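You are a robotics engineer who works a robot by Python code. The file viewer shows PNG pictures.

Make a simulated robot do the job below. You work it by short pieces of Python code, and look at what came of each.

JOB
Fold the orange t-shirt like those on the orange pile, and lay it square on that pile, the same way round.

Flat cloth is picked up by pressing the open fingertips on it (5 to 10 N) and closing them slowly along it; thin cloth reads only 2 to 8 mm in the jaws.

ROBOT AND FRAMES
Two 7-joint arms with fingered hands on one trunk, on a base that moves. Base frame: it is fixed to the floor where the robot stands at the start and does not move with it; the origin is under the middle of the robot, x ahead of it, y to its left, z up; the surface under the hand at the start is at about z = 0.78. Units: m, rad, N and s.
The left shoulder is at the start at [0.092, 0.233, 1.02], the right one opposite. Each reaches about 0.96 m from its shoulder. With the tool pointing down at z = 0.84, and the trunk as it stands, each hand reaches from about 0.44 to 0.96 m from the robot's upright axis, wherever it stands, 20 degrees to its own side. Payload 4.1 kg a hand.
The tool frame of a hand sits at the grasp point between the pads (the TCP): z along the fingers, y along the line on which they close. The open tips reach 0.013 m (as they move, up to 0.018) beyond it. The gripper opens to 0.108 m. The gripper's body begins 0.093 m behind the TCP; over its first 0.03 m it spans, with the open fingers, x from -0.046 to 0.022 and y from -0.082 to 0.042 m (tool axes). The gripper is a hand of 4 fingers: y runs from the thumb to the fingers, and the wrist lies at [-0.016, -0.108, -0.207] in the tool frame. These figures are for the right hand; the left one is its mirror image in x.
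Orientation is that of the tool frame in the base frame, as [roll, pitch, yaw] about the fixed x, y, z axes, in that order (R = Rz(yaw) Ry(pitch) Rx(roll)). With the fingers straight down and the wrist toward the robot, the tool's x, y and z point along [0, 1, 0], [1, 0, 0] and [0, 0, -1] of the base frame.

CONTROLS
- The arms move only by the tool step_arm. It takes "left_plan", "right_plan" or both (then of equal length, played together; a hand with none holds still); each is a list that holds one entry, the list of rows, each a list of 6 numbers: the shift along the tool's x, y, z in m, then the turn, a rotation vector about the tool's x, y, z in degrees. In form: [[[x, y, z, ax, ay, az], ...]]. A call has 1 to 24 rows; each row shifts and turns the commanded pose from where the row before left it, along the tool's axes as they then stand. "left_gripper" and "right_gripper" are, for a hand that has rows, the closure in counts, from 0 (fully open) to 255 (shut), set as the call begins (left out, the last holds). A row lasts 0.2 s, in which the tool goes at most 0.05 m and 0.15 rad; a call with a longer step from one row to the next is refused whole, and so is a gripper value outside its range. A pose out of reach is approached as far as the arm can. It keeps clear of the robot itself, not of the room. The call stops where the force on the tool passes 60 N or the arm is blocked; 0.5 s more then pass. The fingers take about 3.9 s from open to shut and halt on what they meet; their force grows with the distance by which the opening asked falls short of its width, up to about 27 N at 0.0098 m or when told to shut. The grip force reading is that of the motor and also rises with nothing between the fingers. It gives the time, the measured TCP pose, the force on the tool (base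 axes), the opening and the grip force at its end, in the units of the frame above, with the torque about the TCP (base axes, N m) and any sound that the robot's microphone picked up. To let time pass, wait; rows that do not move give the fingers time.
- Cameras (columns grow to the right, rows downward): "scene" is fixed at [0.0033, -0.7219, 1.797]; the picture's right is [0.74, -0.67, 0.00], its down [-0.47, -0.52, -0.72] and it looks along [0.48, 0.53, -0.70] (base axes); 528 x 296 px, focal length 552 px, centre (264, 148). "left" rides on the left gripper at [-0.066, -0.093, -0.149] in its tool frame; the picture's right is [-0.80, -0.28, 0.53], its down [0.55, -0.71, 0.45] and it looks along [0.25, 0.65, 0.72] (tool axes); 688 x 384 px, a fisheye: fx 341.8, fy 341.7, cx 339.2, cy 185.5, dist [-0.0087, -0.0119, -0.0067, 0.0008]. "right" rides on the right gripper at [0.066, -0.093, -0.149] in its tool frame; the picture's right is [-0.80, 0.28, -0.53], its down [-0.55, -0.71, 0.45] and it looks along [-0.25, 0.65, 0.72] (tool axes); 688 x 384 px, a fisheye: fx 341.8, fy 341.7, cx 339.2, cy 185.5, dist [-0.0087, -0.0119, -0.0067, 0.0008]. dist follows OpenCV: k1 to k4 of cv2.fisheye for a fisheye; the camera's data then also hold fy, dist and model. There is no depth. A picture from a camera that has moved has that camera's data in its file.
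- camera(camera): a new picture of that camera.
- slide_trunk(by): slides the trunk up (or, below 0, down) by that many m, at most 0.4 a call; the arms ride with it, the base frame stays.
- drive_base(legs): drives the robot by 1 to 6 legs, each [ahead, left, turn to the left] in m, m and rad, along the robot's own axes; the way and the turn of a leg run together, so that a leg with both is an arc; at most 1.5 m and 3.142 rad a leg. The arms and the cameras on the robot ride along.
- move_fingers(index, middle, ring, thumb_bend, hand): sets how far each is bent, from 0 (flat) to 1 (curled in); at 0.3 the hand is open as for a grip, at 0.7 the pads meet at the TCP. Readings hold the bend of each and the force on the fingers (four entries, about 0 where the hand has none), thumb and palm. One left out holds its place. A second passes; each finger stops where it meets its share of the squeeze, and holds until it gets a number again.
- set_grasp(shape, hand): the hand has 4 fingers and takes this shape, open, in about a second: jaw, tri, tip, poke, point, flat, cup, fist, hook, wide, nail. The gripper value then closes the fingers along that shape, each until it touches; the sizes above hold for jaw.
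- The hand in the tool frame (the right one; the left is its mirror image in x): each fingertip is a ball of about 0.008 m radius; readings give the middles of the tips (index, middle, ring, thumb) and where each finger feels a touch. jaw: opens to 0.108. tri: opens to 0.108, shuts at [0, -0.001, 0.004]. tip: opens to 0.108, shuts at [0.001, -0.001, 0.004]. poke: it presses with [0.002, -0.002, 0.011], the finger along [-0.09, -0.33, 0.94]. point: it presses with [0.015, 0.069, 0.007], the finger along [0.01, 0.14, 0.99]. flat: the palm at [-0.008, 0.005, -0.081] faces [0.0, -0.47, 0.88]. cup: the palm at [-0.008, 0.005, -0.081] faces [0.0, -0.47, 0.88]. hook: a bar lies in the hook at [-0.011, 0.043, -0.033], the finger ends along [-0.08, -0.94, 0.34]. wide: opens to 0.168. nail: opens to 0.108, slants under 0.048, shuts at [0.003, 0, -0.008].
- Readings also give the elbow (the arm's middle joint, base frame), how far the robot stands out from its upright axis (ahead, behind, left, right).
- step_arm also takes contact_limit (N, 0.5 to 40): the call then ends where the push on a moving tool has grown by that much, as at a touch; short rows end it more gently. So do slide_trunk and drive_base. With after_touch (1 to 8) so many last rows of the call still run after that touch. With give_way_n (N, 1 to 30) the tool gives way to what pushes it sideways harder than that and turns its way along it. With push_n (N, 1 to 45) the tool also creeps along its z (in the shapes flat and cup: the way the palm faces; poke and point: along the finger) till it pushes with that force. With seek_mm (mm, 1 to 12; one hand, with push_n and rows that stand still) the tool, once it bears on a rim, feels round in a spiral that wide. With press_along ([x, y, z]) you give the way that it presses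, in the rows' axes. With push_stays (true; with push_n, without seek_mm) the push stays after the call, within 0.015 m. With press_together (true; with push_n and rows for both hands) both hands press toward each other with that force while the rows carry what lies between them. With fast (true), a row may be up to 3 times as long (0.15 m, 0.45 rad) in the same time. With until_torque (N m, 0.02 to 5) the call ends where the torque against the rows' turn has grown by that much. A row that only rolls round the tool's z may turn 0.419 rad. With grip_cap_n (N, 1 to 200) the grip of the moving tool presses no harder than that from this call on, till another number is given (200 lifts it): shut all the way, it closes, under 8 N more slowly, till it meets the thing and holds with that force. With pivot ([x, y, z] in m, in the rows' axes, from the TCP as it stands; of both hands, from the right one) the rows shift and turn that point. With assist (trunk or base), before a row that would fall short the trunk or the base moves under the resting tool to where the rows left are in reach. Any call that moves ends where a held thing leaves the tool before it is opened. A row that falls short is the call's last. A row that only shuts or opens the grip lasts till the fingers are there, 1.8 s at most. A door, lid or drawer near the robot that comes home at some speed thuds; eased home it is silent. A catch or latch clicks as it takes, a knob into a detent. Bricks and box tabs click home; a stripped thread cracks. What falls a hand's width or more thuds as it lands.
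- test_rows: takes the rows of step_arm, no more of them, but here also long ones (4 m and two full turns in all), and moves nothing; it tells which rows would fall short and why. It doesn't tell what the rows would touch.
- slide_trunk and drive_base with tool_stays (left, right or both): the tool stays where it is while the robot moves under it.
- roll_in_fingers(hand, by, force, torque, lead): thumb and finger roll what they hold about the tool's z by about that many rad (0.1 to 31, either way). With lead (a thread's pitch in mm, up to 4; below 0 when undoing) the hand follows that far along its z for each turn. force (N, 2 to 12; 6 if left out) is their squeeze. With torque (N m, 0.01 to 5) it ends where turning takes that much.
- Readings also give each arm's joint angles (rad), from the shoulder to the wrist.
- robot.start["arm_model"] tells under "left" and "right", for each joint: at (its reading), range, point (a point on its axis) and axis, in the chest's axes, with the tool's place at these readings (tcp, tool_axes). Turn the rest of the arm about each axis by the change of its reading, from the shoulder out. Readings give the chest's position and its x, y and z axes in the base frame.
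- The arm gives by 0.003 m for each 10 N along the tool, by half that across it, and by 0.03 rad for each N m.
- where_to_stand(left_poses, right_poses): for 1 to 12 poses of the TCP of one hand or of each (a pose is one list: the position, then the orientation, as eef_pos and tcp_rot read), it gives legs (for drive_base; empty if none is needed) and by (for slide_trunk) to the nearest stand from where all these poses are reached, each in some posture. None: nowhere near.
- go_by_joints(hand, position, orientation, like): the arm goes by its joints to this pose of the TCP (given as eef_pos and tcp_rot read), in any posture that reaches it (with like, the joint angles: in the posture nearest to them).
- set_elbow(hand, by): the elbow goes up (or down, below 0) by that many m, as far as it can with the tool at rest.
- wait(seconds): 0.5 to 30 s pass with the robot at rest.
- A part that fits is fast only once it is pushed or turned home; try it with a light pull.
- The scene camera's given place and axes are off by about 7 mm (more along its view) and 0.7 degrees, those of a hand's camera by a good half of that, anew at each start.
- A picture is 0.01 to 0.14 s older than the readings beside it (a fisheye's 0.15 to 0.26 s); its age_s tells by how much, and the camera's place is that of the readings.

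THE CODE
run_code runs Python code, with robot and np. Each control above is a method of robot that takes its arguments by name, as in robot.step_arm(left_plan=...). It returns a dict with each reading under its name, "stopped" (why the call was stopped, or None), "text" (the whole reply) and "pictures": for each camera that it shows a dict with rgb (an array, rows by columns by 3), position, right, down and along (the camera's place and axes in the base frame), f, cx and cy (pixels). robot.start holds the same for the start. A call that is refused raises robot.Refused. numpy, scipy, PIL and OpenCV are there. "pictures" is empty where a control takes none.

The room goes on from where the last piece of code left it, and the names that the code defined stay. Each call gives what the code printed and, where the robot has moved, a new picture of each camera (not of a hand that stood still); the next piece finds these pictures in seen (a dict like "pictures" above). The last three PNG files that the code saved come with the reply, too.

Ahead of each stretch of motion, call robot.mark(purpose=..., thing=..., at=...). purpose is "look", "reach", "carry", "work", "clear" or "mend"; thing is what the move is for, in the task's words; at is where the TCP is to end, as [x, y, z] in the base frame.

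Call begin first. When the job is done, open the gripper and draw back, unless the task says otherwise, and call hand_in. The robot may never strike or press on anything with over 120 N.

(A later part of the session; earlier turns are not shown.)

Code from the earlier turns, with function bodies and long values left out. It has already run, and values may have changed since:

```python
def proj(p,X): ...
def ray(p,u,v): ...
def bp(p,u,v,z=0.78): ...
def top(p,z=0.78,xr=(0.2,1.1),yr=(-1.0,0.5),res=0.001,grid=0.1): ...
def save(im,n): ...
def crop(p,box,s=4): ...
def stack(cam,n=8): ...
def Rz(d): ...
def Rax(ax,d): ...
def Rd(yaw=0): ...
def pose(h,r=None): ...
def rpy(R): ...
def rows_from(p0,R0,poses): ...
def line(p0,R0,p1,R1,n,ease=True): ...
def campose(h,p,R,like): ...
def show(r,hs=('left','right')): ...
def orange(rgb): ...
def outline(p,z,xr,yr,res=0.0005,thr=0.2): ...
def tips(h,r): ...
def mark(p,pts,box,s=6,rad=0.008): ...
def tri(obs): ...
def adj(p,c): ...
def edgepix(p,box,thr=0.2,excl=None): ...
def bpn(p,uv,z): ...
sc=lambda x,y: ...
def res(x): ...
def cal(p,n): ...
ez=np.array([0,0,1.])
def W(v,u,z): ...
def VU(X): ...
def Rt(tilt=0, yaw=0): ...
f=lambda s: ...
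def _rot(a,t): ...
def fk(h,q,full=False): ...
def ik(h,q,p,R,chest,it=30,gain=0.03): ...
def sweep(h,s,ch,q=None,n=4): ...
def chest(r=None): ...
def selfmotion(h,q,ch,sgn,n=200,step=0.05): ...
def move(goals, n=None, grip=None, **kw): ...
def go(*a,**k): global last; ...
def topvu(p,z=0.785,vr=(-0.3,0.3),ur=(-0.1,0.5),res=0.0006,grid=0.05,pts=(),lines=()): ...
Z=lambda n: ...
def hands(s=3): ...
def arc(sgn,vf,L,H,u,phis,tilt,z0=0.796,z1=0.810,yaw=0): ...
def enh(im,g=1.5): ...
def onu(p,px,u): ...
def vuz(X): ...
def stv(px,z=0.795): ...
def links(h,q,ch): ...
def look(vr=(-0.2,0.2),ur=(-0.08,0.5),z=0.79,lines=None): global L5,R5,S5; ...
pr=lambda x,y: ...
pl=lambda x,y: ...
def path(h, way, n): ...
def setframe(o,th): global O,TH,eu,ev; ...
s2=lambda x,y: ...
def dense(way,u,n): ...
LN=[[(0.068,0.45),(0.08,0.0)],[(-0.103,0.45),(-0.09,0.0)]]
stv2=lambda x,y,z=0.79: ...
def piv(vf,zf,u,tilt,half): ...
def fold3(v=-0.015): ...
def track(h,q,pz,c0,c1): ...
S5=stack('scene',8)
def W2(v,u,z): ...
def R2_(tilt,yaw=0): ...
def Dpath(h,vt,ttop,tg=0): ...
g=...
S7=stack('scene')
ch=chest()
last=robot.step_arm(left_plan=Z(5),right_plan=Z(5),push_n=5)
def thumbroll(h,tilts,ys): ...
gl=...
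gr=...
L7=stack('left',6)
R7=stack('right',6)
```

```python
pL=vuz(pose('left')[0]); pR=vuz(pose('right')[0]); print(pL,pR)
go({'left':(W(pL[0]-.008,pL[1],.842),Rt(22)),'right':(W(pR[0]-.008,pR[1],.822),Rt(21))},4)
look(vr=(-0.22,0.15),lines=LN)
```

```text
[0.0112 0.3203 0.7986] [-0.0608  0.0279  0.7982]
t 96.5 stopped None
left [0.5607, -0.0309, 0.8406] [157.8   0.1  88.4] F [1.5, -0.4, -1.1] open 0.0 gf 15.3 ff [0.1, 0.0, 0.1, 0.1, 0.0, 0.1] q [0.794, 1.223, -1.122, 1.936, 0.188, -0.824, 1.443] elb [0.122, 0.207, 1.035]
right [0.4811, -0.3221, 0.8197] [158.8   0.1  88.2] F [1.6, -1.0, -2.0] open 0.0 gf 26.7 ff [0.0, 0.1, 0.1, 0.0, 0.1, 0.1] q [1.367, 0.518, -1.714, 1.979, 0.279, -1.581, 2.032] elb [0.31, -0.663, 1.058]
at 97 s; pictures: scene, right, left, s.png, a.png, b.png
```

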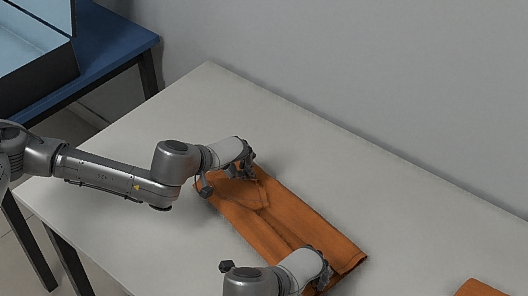

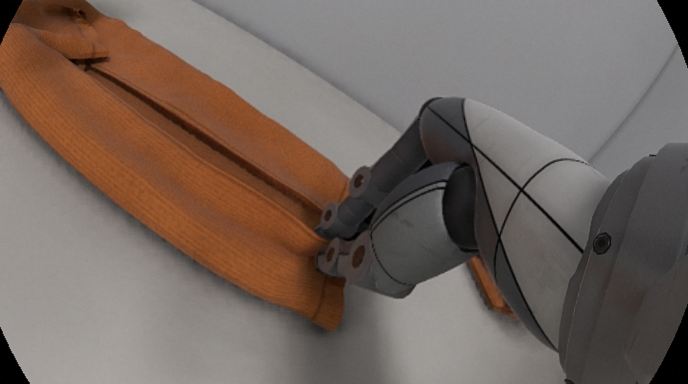

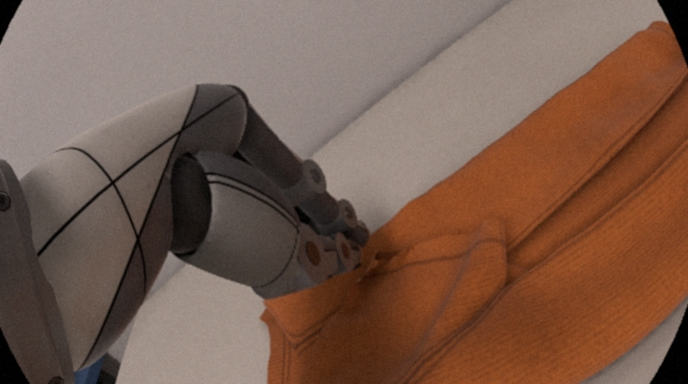

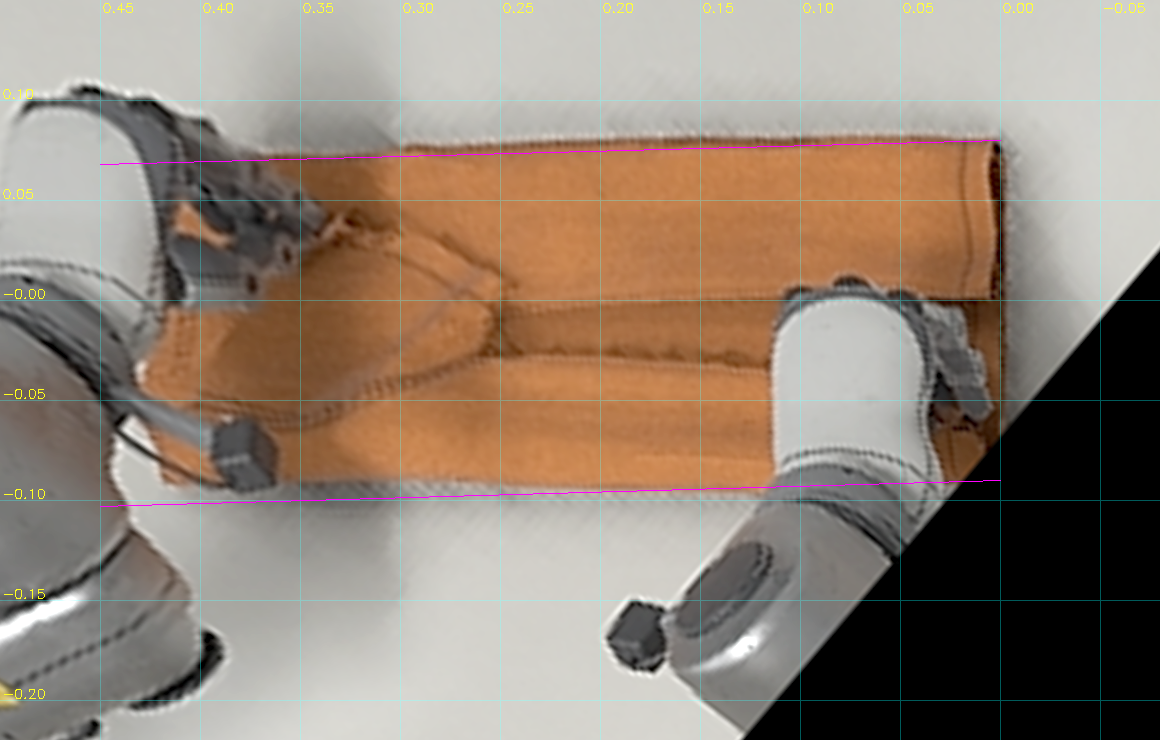

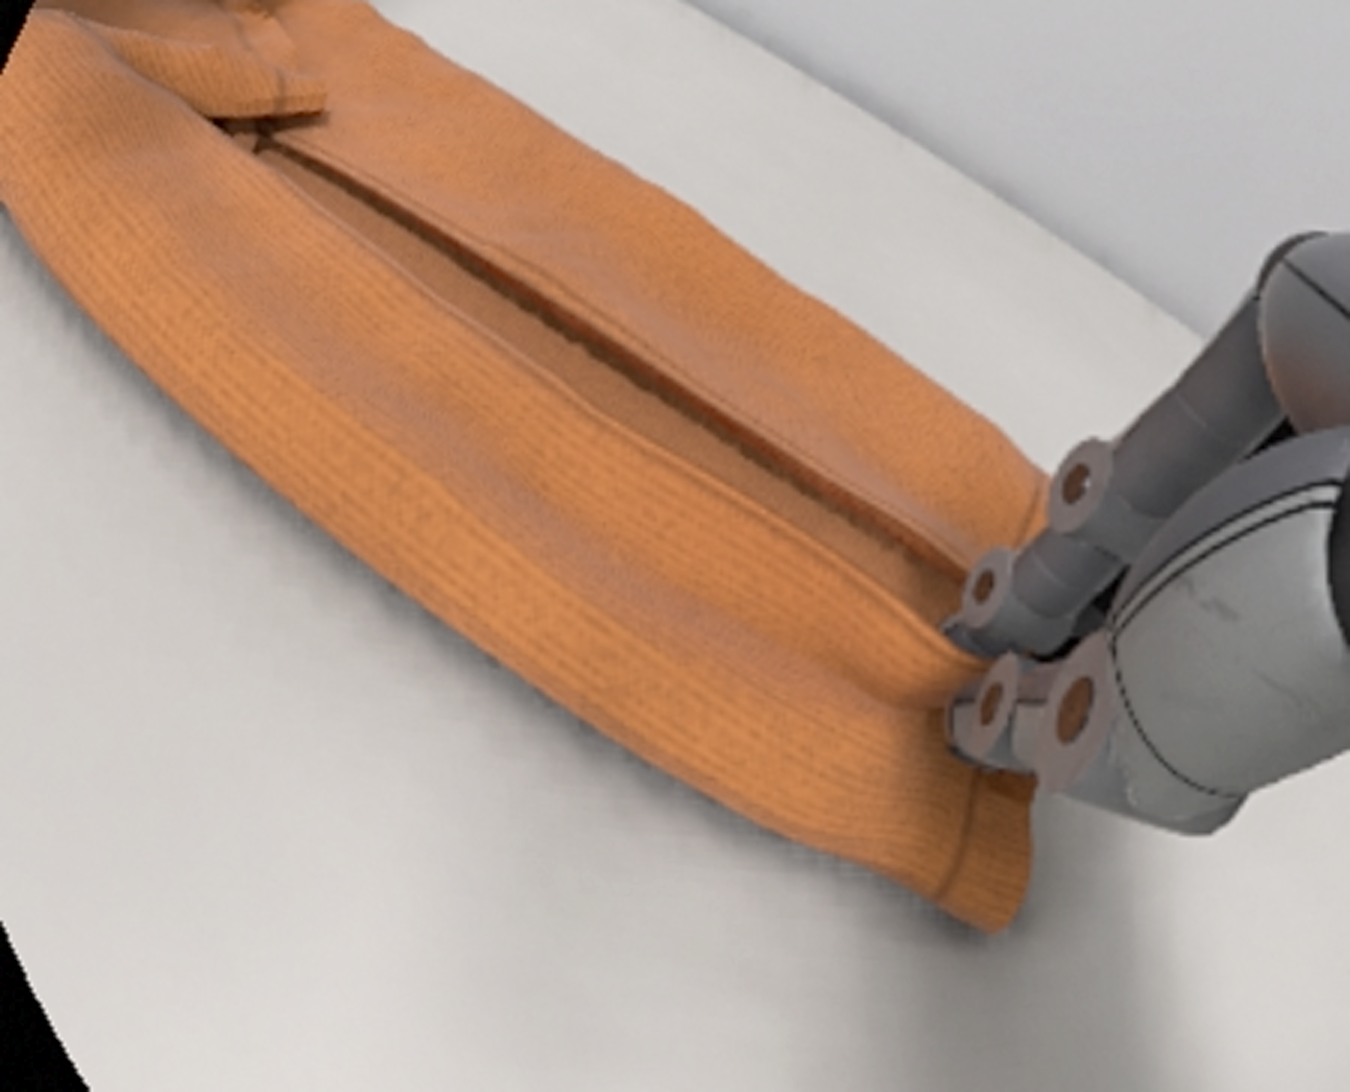

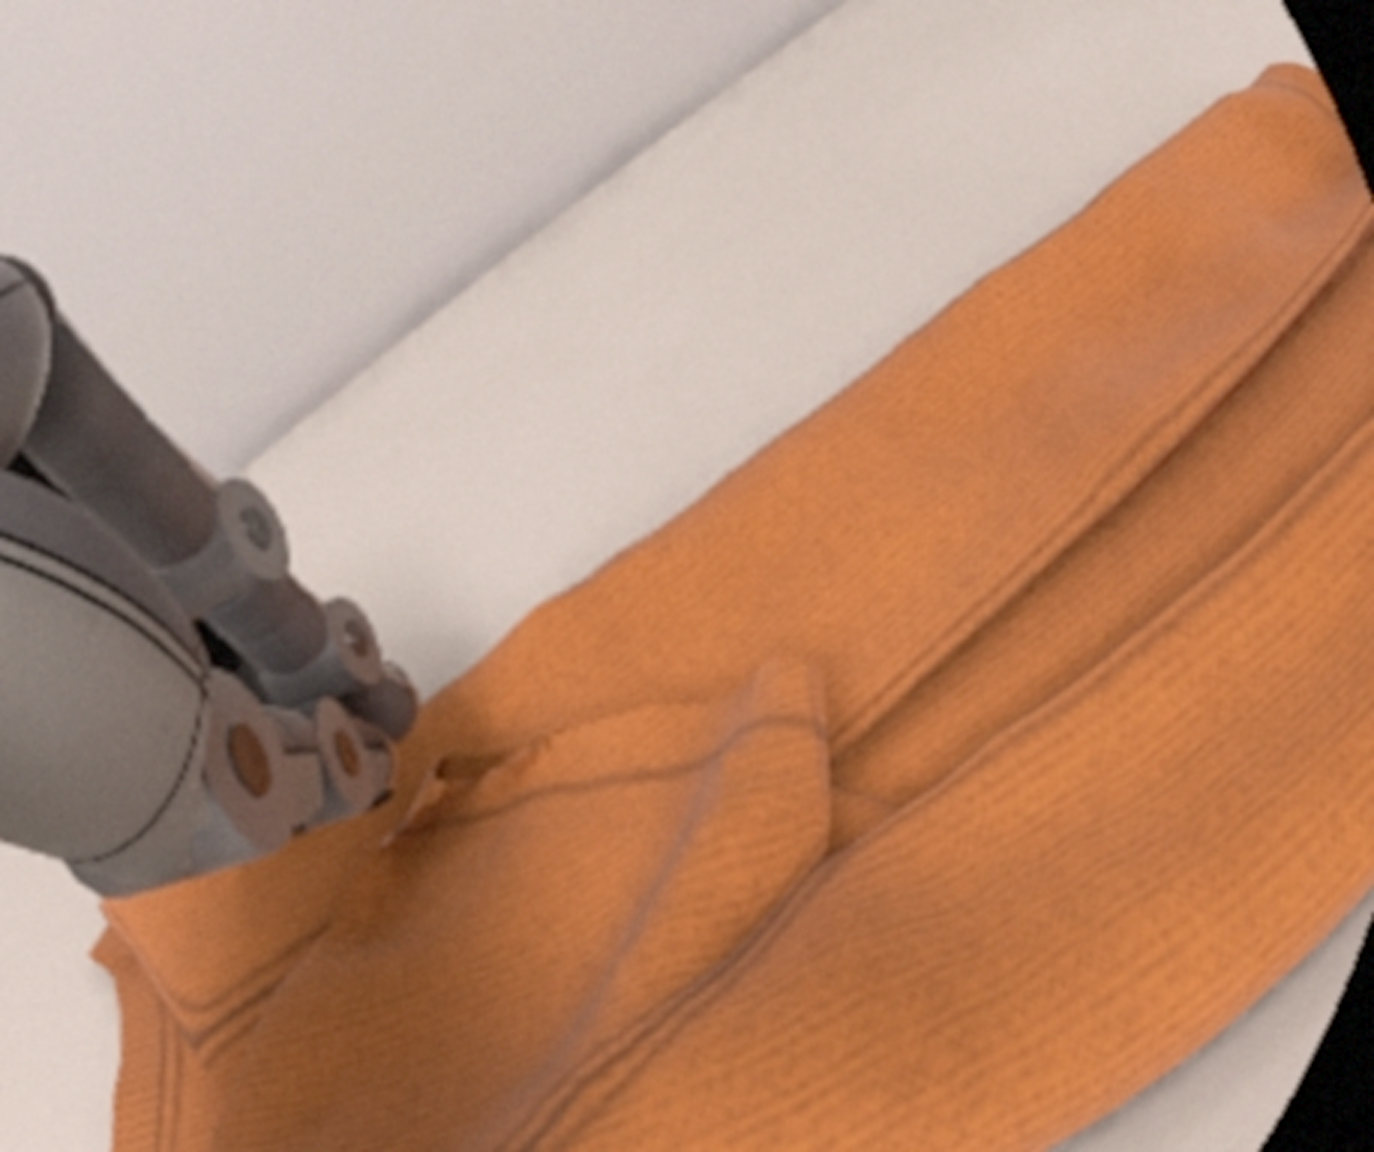

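```python
Sc=cal(S5,'scene'); L5=stack('left',12); R5=stack('right',10)
save(enh(crop(L5,(330,200,530,330),7),1.7),'a.png'); save(enh(crop(R5,(20,0,140,90),10),1.7),'b.png'); save(enh(crop(S5,(225,160,280,220),16),1.6),'s.png')
print(np.round([vuz(t) for t in tips('left',last)],4))
```

```text
[[ 0.0113  0.3112  0.8378]
 [-0.0004  0.3308  0.8383]
 [ 0.0065  0.3487  0.843 ]
 [ 0.0034  0.3193  0.8383]]
at 97 s; pictures: a.png, b.png, s.png
```

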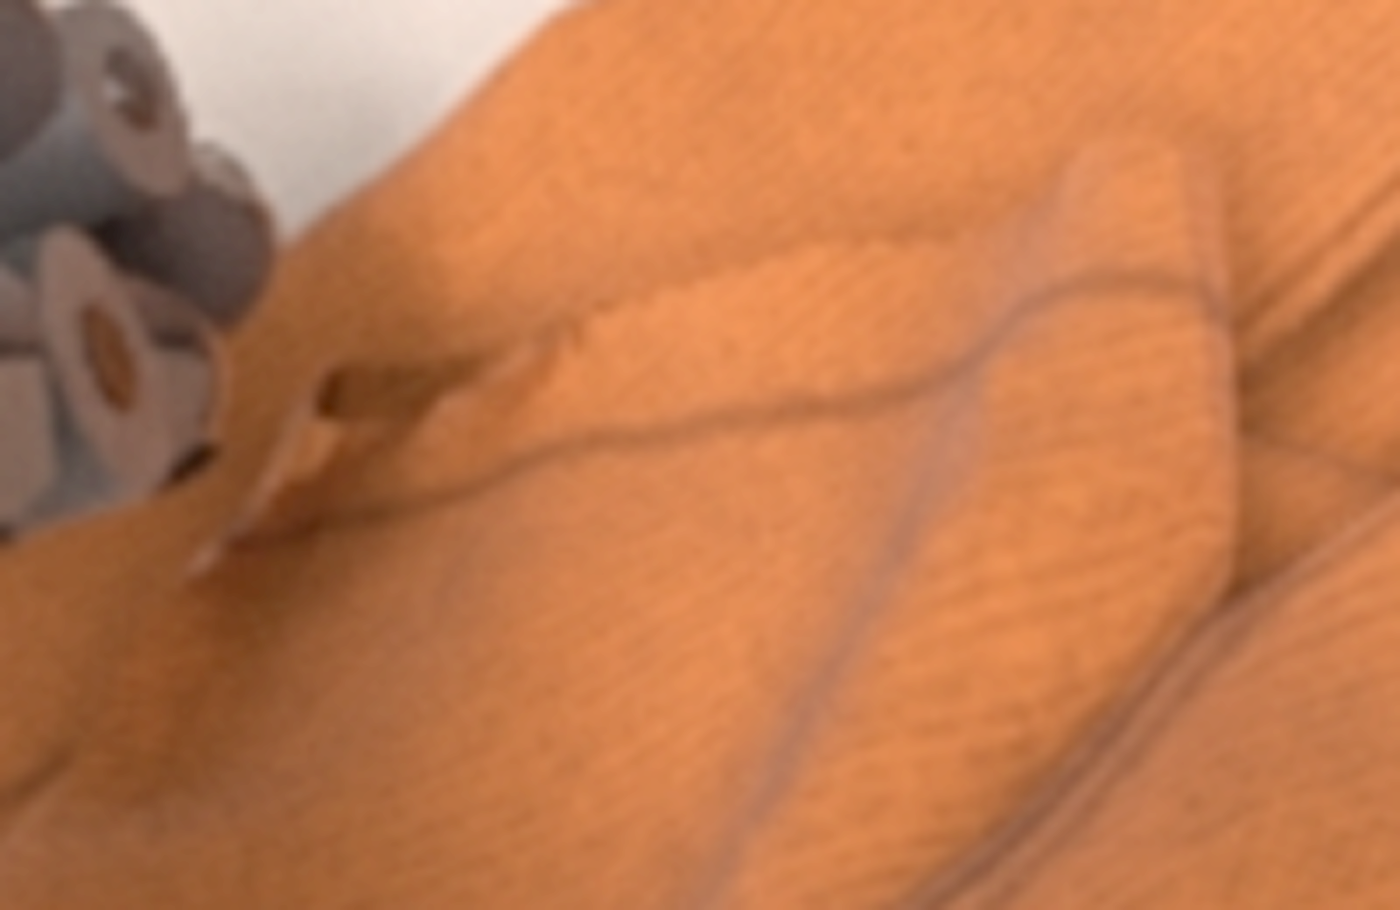

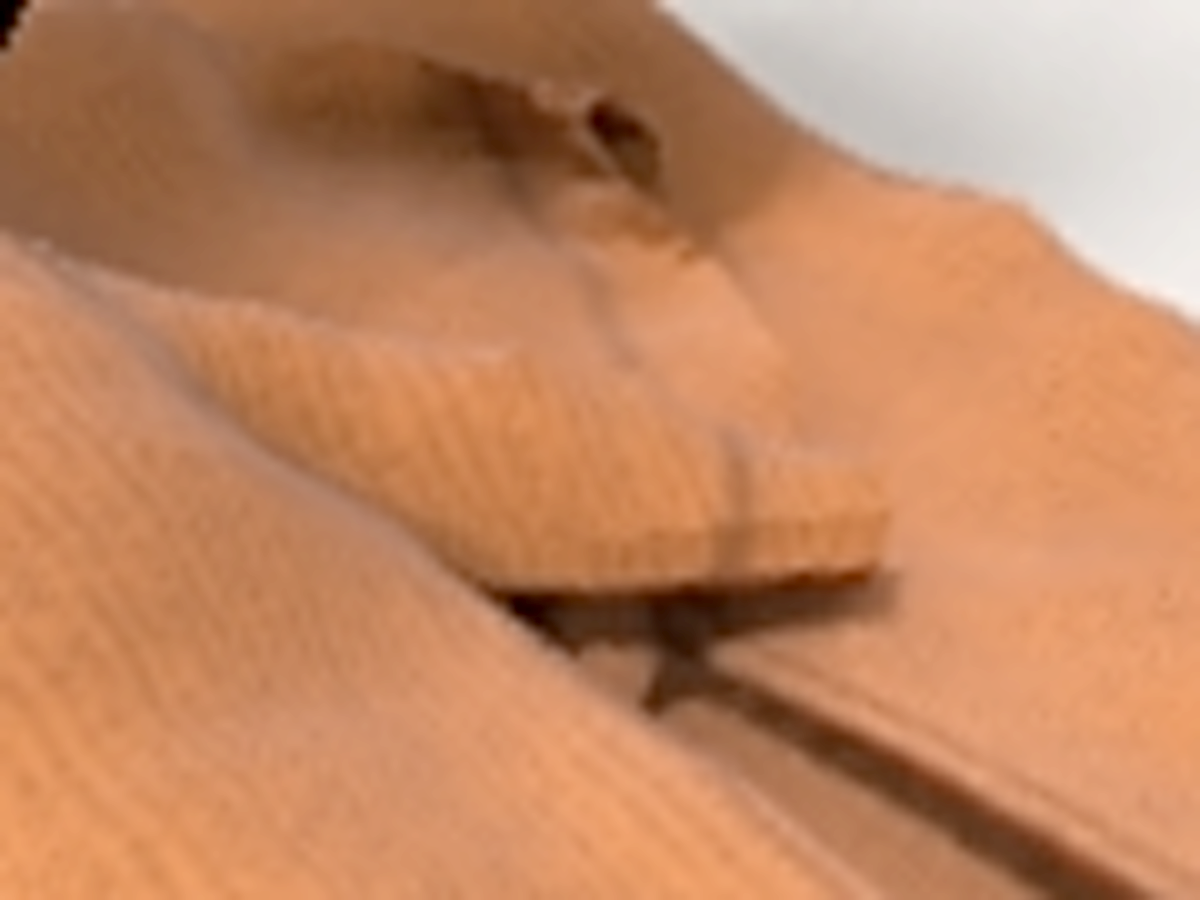

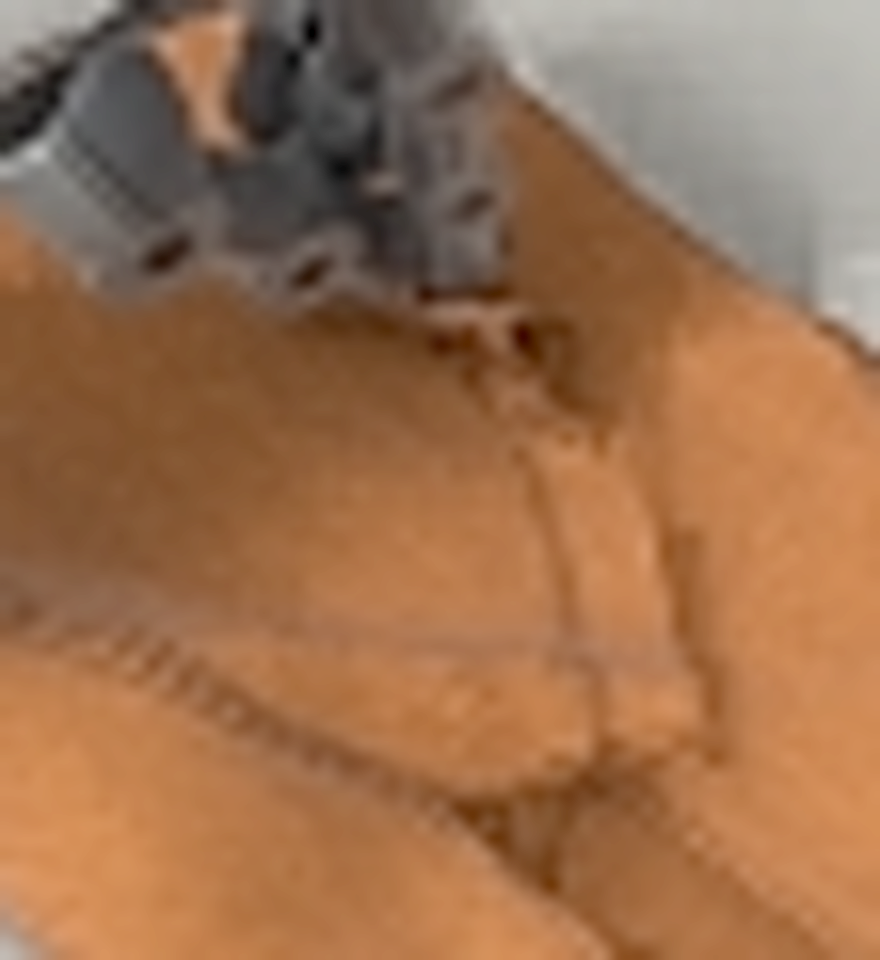

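```python
go({'left':(W(.030,.308,.845),Rt(0,-12)),'right':(W(-.078,.028,.872),Rt(18))},8,grip={'left':140})
look(vr=(-0.22,0.15),lines=LN)
```

```text
t 100.2 stopped None
left [0.588, -0.0455, 0.8449] [-179.8    0.    76.2] F [1.3, 0.0, -0.6] open 0.0499 gf 0.1 ff [0.0, 0.0, 0.0, 0.0, 0.0, 0.1] q [1.222, 1.175, -1.379, 1.73, 1.077, -0.799, 0.806] elb [0.192, 0.167, 1.114]
right [0.4709, -0.3226, 0.872] [162.2  -0.2  88.4] F [1.0, -0.5, -0.7] open 0.0 gf 26.9 ff [0.0, 0.1, 0.0, 0.1, 0.0, 0.1] q [1.44, 0.569, -1.614, 2.077, 0.44, -1.618, 1.979] elb [0.313, -0.672, 1.093]
at 100 s; pictures: scene, right, left, s.png, a.png, b.png
```

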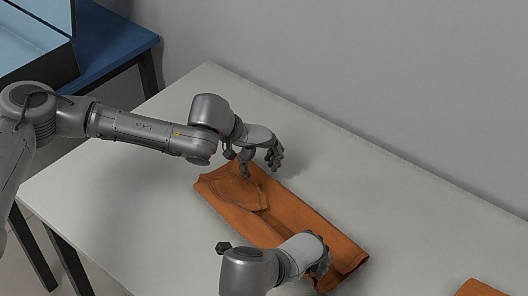

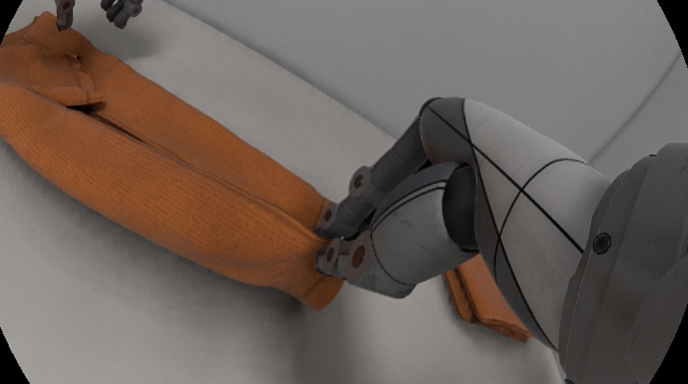

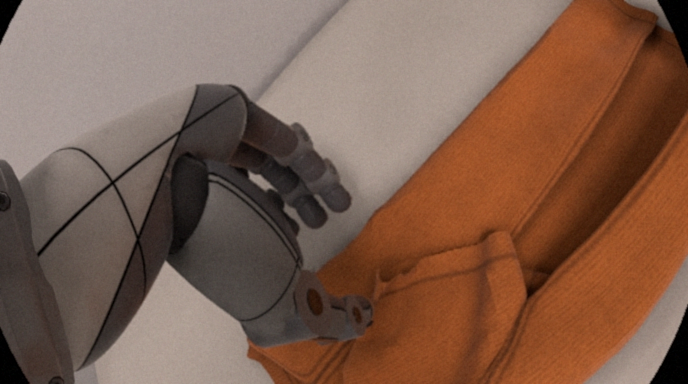

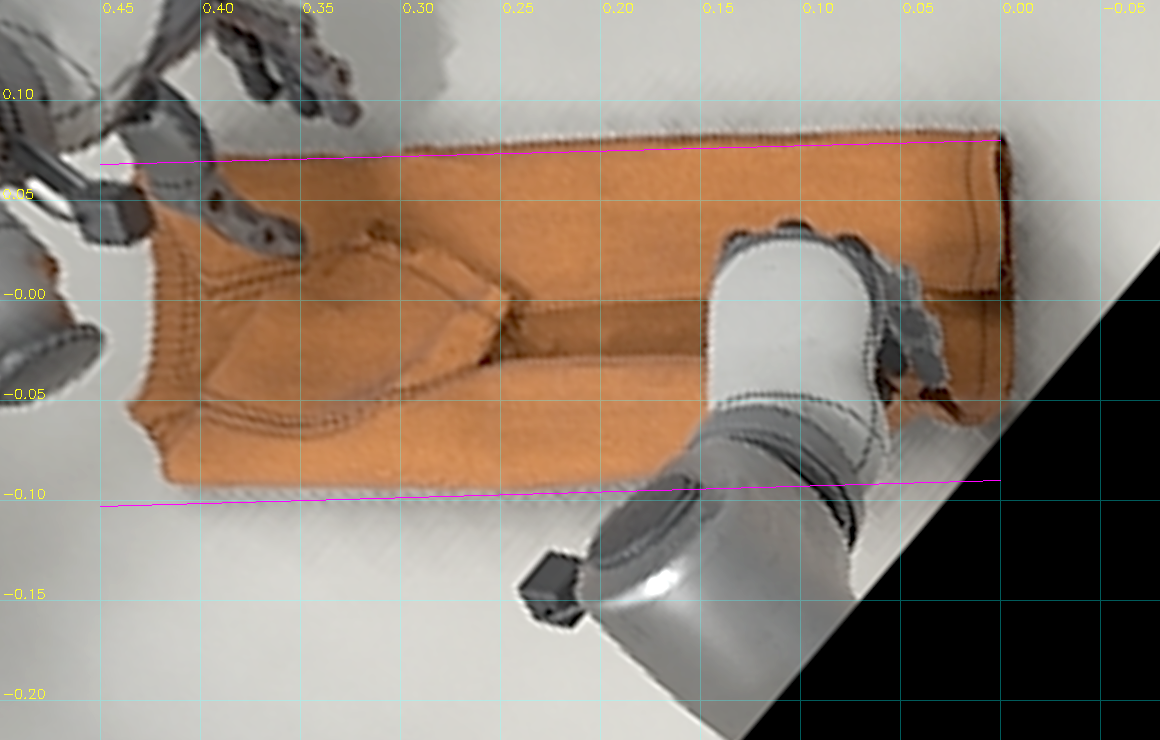

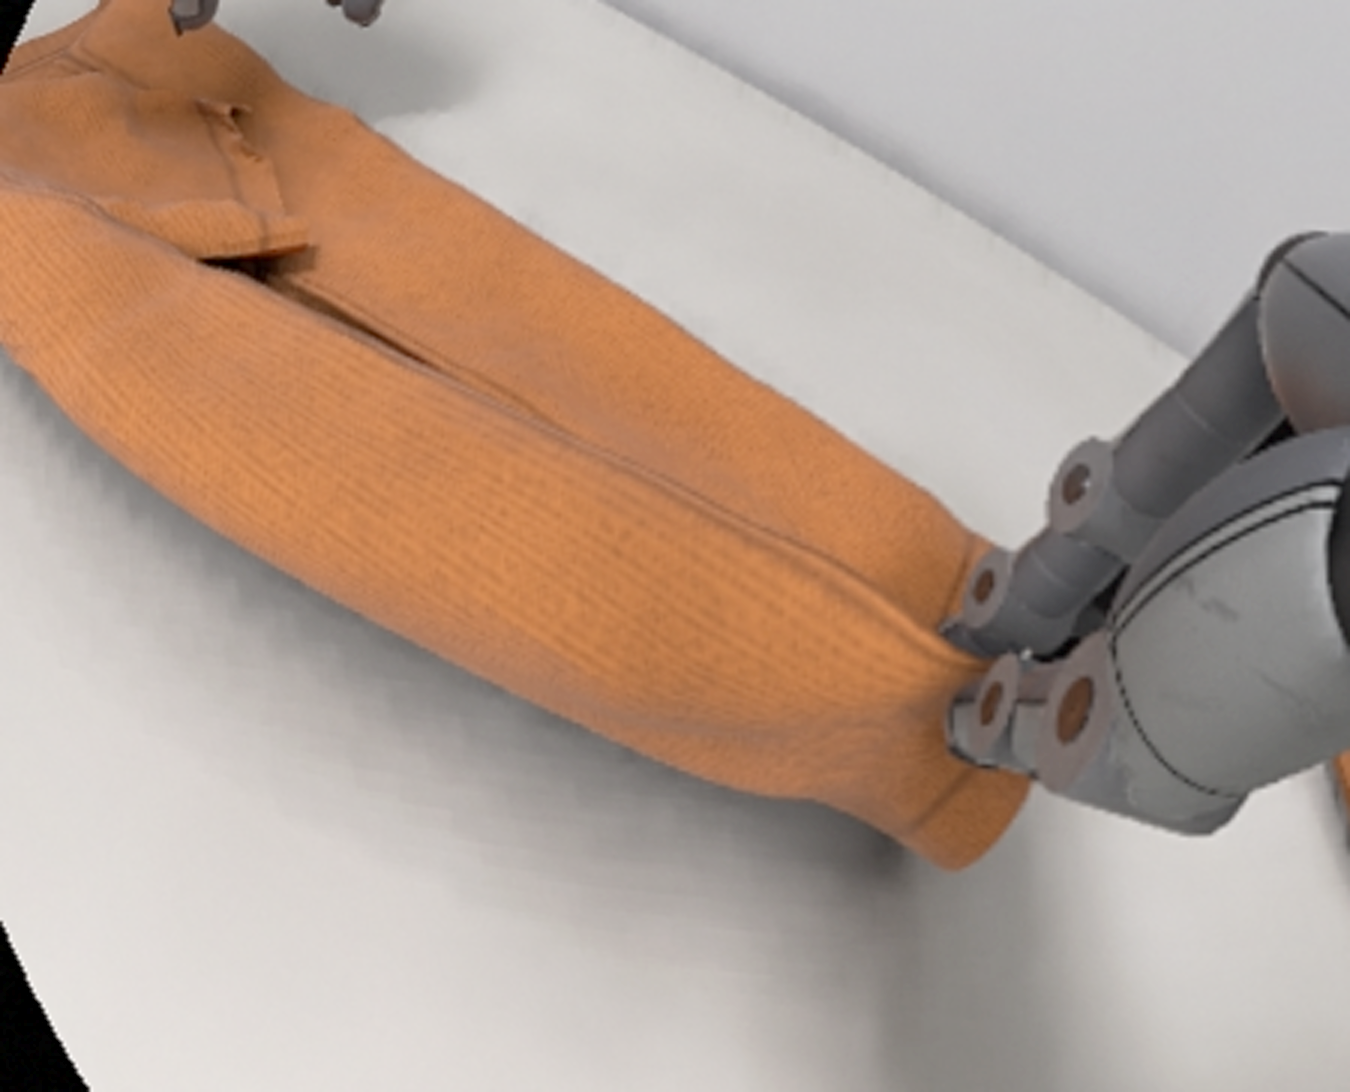

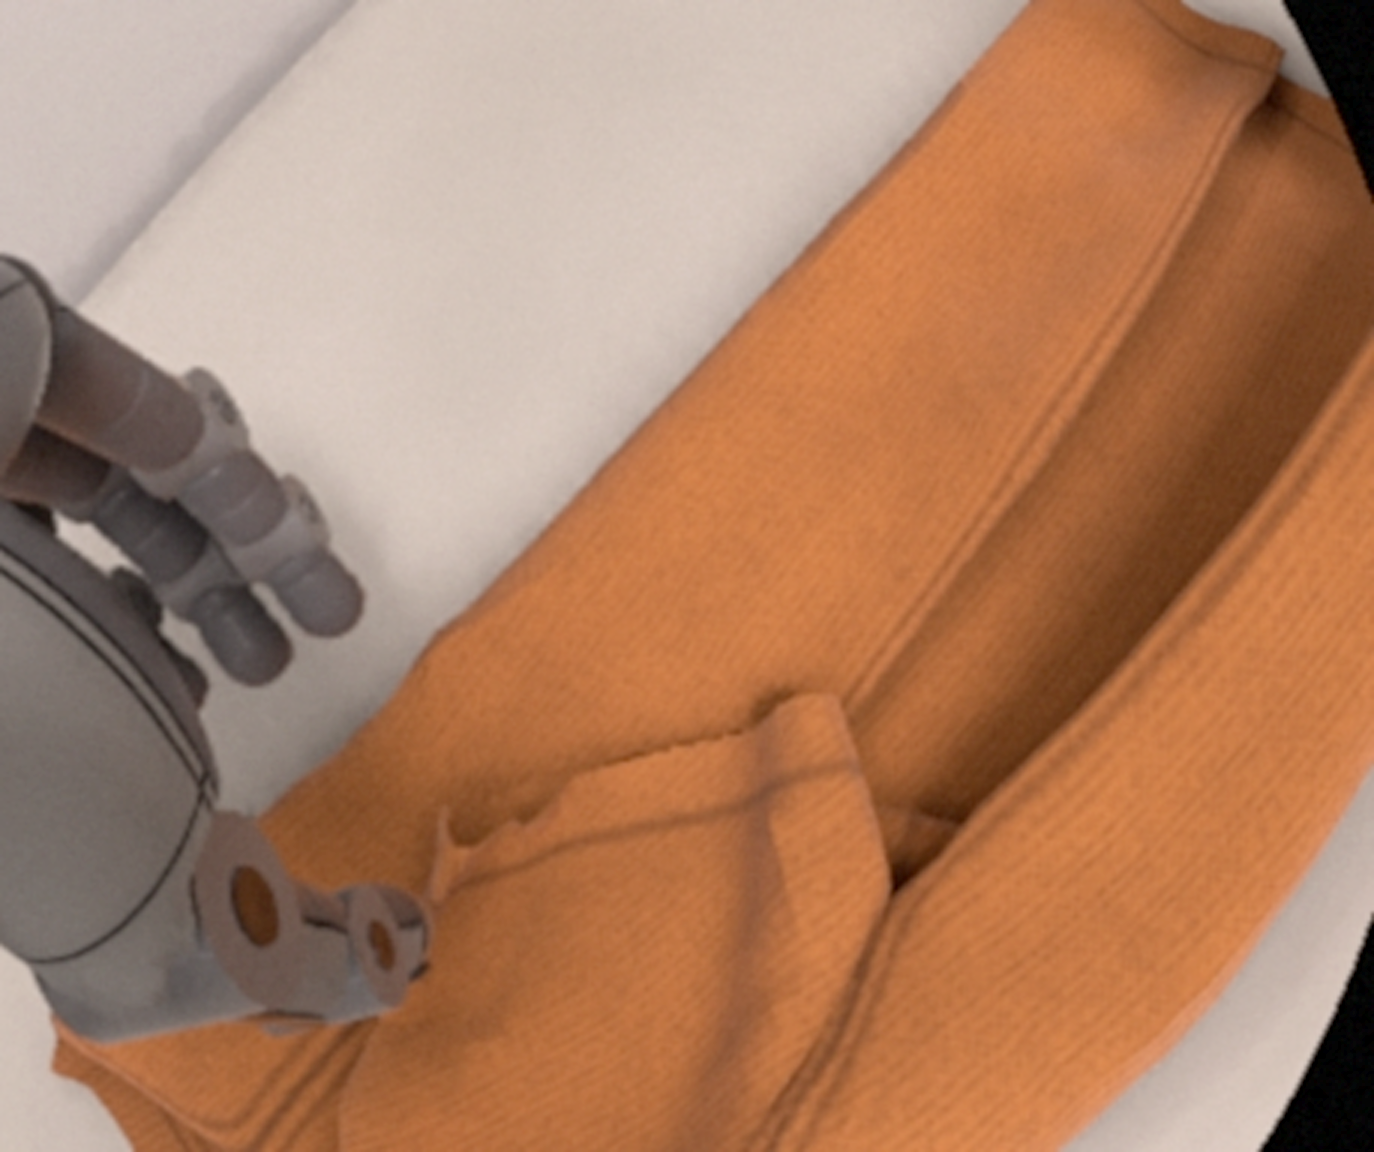

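```python
Sc=cal(S5,'scene')
Xc,e=tri([(Sc,stv2(372,232)),(R5,pr(243,110)),(L5,pl(443,810))]); print('corner',vuz(Xc),e)
X2,e=tri([(Sc,stv2(508,292)),(R5,pr(308,243)),(L5,pl(835,697))]); print('low corner',vuz(X2),e)
for z in (0.80,0.805,0.81): print(z,vuz(bp(L5,*pl(443,810),z)),vuz(bp(L5,*pl(835,697),z)),vuz(bp(L5,*pl(575,778),z-0.005)))
print(last['left_fingertips'])
```

```text
corner [0.0313 0.3056 0.7987] [array([1.3, 0.1]), array([-1.1, -1.4]), array([1.2, 2.5])]
low corner [-0.0099  0.2307  0.809 ] [array([-0.4,  1.7]), array([-0.3, -2.9]), array([-2.8, -2.4])]
0.8 [0.0326 0.3049 0.8   ] [-0.0092  0.2291  0.8   ] [0.0197 0.2788 0.795 ]
0.805 [0.0298 0.3038 0.805 ] [-0.0109  0.23    0.805 ] [0.0173 0.2784 0.8   ]
0.81 [0.0271 0.3027 0.81  ] [-0.0125  0.2308  0.81  ] [0.015  0.2779 0.805 ]
[[-0.0082, 0.0316, 0.0036], [0.0095, 0.032, 0.0044], [0.0269, 0.0325, 0.0007], [0.0029, -0.0331, 0.0025]]
at 100 s; pictures: none, as the robot has not moved
```

```python
go({'left':path('left',[(W(.021,.303,.82),Rt(5,-19)),(W(.018,.3035,.801),Rt(6,-20))],5)})
print(np.round([vuz(t) for t in tips('left',last)],4))
L7=stack('left',6)
th=tips('left',last)[3]; o=[]
for t,y,dz in zip([6.5,7,8,9,10,11,11,11,11,11],[-.031,-.028,-.0255,-.023,-.020,-.017,-.0145,-.012,-.011,-.011],[0,0,0,0,0,.0005,.0015,.0025,.003,.003]):
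    R=Rt(t,-20); o.append((th+ez*dz-R@np.array([.002,y,0.003]),R))
go({'left':o[:5]},grip={'left':205})
print(np.round([vuz(t) for t in tips('left',last)],4))
L8=stack('left',6); R8=stack('right',6)
save(enh(np.hstack([crop(L7,(270,150,470,360),4),crop(L8,(270,150,470,360),4)]),1.7),'a.png'); save(enh(crop(R8,(20,0,170,120),8),1.7),'b.png')
```

```text
t 101.9 stopped None
left [0.5746, -0.0491, 0.8013] [174.1  -0.1  68.5] F [1.4, 1.6, 1.9] open 0.0497 gf 0.1 ff [0.0, 0.1, 0.0, 0.0, 0.0, 0.0] q [1.075, 1.194, -1.354, 1.763, 0.906, -0.6, 0.777] elb [0.171, 0.183, 1.081]
right [0.4707, -0.3226, 0.8722] [162.2  -0.2  88.4] F [1.0, -0.3, -0.4] open 0.0 gf 27.1 ff [0.0, 0.1, 0.0, 0.1, 0.0, 0.0] q [1.44, 0.569, -1.614, 2.077, 0.44, -1.616, 1.979] elb [0.313, -0.672, 1.093]
[[ 0.0446  0.285   0.8009]
 [ 0.051   0.3015  0.8002]
 [ 0.057   0.3179  0.804 ]
 [-0.0123  0.3172  0.7954]]
t 103.4 stopped None
left [0.5621, -0.0433, 0.8014] [170.1   0.1  68. ] F [1.4, 1.2, -1.1] open 0.0166 gf 4.9 ff [0.0, 0.1, 0.0, 0.1, 0.0, 0.1] q [0.983, 1.236, -1.297, 1.813, 0.775, -0.539, 0.848] elb [0.148, 0.198, 1.07]
right [0.4708, -0.3227, 0.8721] [162.2  -0.2  88.4] F [1.3, -0.5, -0.5] open 0.0 gf 27.2 ff [0.1, 0.0, 0.0, 0.0, 0.0, 0.1] q [1.44, 0.571, -1.614, 2.077, 0.44, -1.616, 1.979] elb [0.313, -0.672, 1.093]
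[[ 0.0124  0.2971  0.8013]
 [ 0.0204  0.313   0.8007]
 [ 0.0248  0.3307  0.8032]
 [-0.0008  0.3096  0.8015]]
at 104 s; pictures: scene, left, a.png, b.png
```

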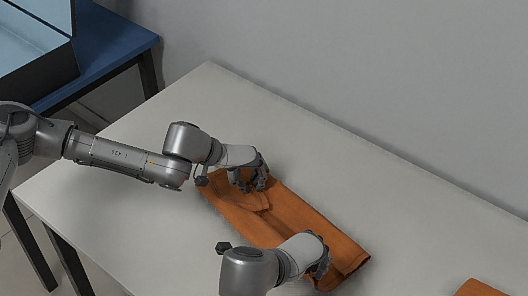

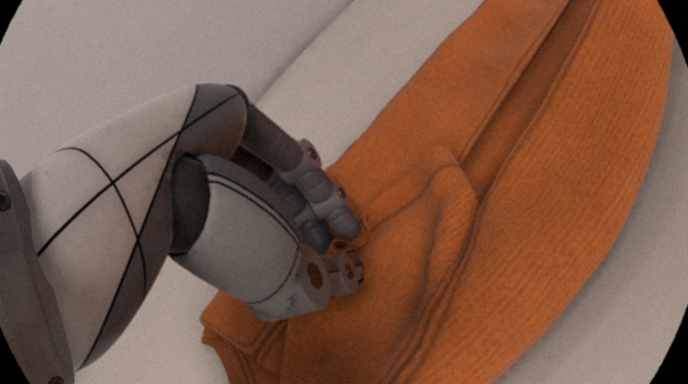

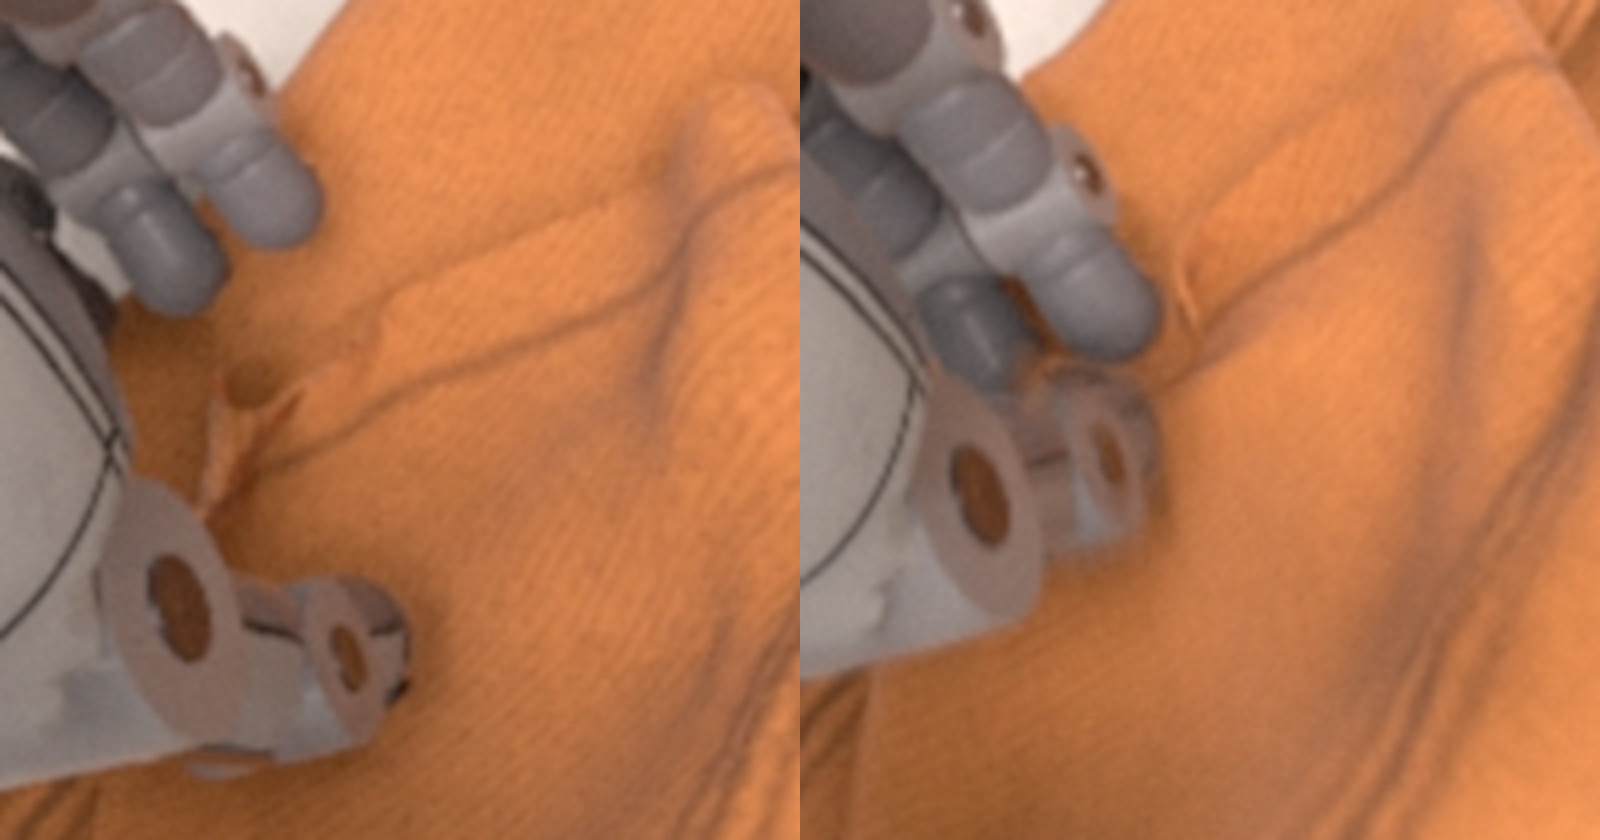

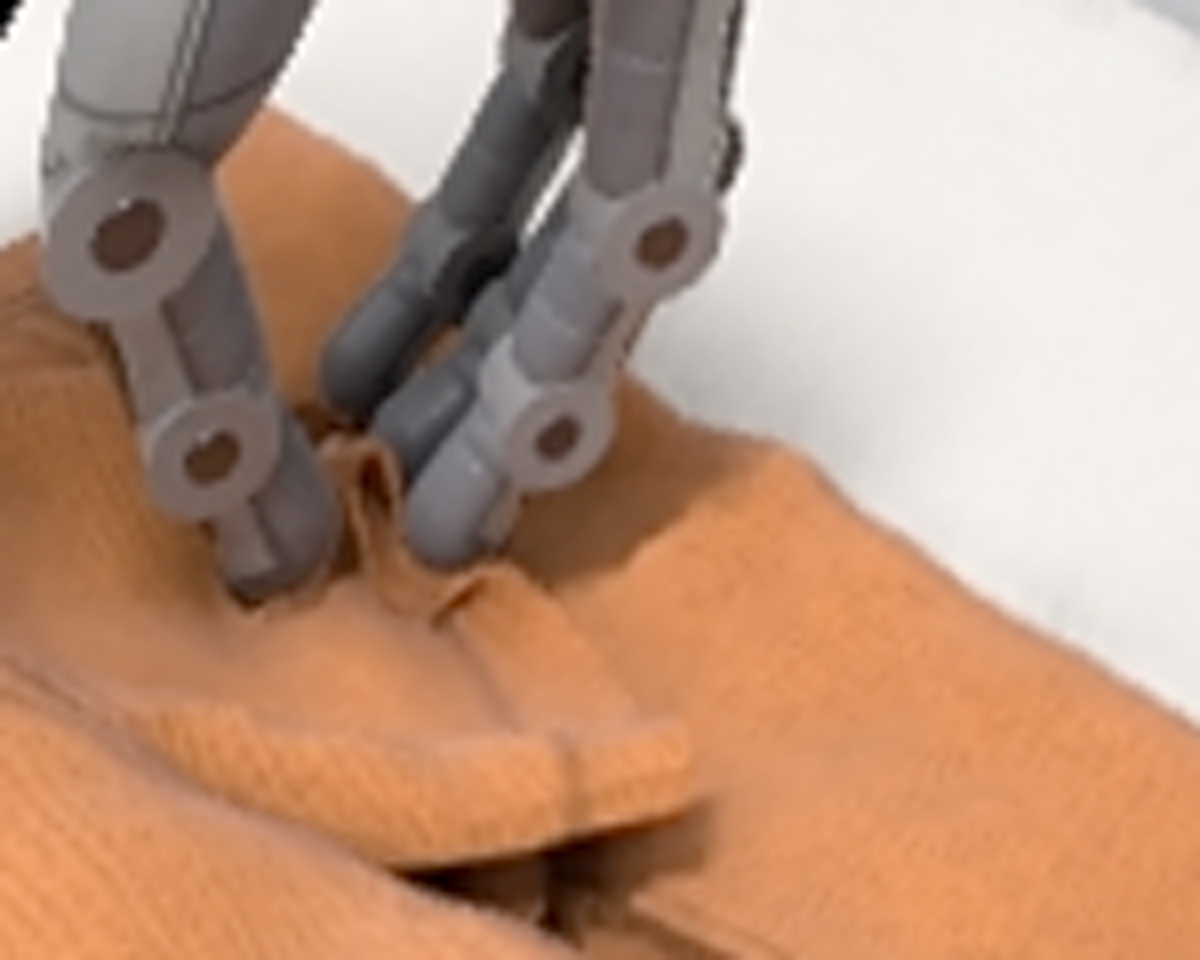

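```python
p,R=pose('left'); a=vuz(p)
go({'left':[(W(a[0],a[1],.799),Rt(9,-20)),(W(a[0],a[1],.7968),Rt(8,-20))]})
print(np.round([vuz(t) for t in tips('left',last)],4))
last=robot.step_arm(left_plan=Z(4),left_gripper=255); show(last,['left'])
print(np.round([vuz(t) for t in tips('left',last)],4))
a=vuz(pose('left')[0])
go({'left':(W(a[0]-.008,a[1]+.003,.835),Rt(12,-18))},4)
L8=stack('left',6); R8=stack('right',6)
save(enh(crop(L8,(270,130,520,384),4),1.7),'a.png'); save(enh(crop(R8,(0,0,170,130),7),1.7),'b.png')
```

```text
t 104.8 stopped None
left [0.5625, -0.0431, 0.7989] [171.6   0.1  68.1] F [1.3, 0.2, 3.0] open 0.0115 gf 0.4 ff [0.1, 0.0, 0.0, 0.0, 0.1, 0.1] q [1.009, 1.229, -1.319, 1.803, 0.82, -0.555, 0.82] elb [0.154, 0.195, 1.074]
right [0.4706, -0.3226, 0.8721] [162.2  -0.2  88.4] F [1.2, -0.5, -0.5] open 0.0 gf 27.2 ff [0.1, 0.0, 0.1, 0.0, 0.1, 0.0] q [1.44, 0.569, -1.614, 2.075, 0.44, -1.616, 1.979] elb [0.313, -0.672, 1.093]
[[ 0.015   0.2964  0.7976]
 [ 0.0203  0.3138  0.7964]
 [ 0.0222  0.3313  0.8003]
 [-0.0059  0.3131  0.7942]]
t 106.3 stopped None
left [0.5619, -0.0434, 0.797] [171.8   0.1  68.1] F [0.4, 0.7, 1.4] open 0.0022 gf 26.7 ff [0.0, 0.0, 0.1, 0.0, 0.0, 0.0] q [1.005, 1.227, -1.319, 1.805, 0.817, -0.557, 0.822] elb [0.153, 0.195, 1.073]
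[[0.008  0.2951 0.7944]
 [0.0164 0.3147 0.795 ]
 [0.0176 0.3325 0.7963]
 [0.0024 0.3061 0.797 ]]
t 107.8 stopped None
left [0.5546, -0.0403, 0.8343] [168.1   0.   70.2] F [1.8, -0.3, -0.7] open 0.0002 gf 27.0 ff [0.0, 0.1, 0.0, 0.0, 0.0, 0.0] q [0.986, 1.292, -1.272, 1.888, 0.712, -0.571, 0.946] elb [0.135, 0.208, 1.085]
right [0.471, -0.3227, 0.872] [162.2  -0.2  88.4] F [1.7, -0.4, 0.1] open 0.0 gf 26.6 ff [0.0, 0.1, 0.0, 0.0, 0.0, 0.0] q [1.449, 0.571, -1.627, 2.077, 0.443, -1.609, 1.99] elb [0.313, -0.671, 1.097]
at 108 s; pictures: scene, left, a.png, b.png
```

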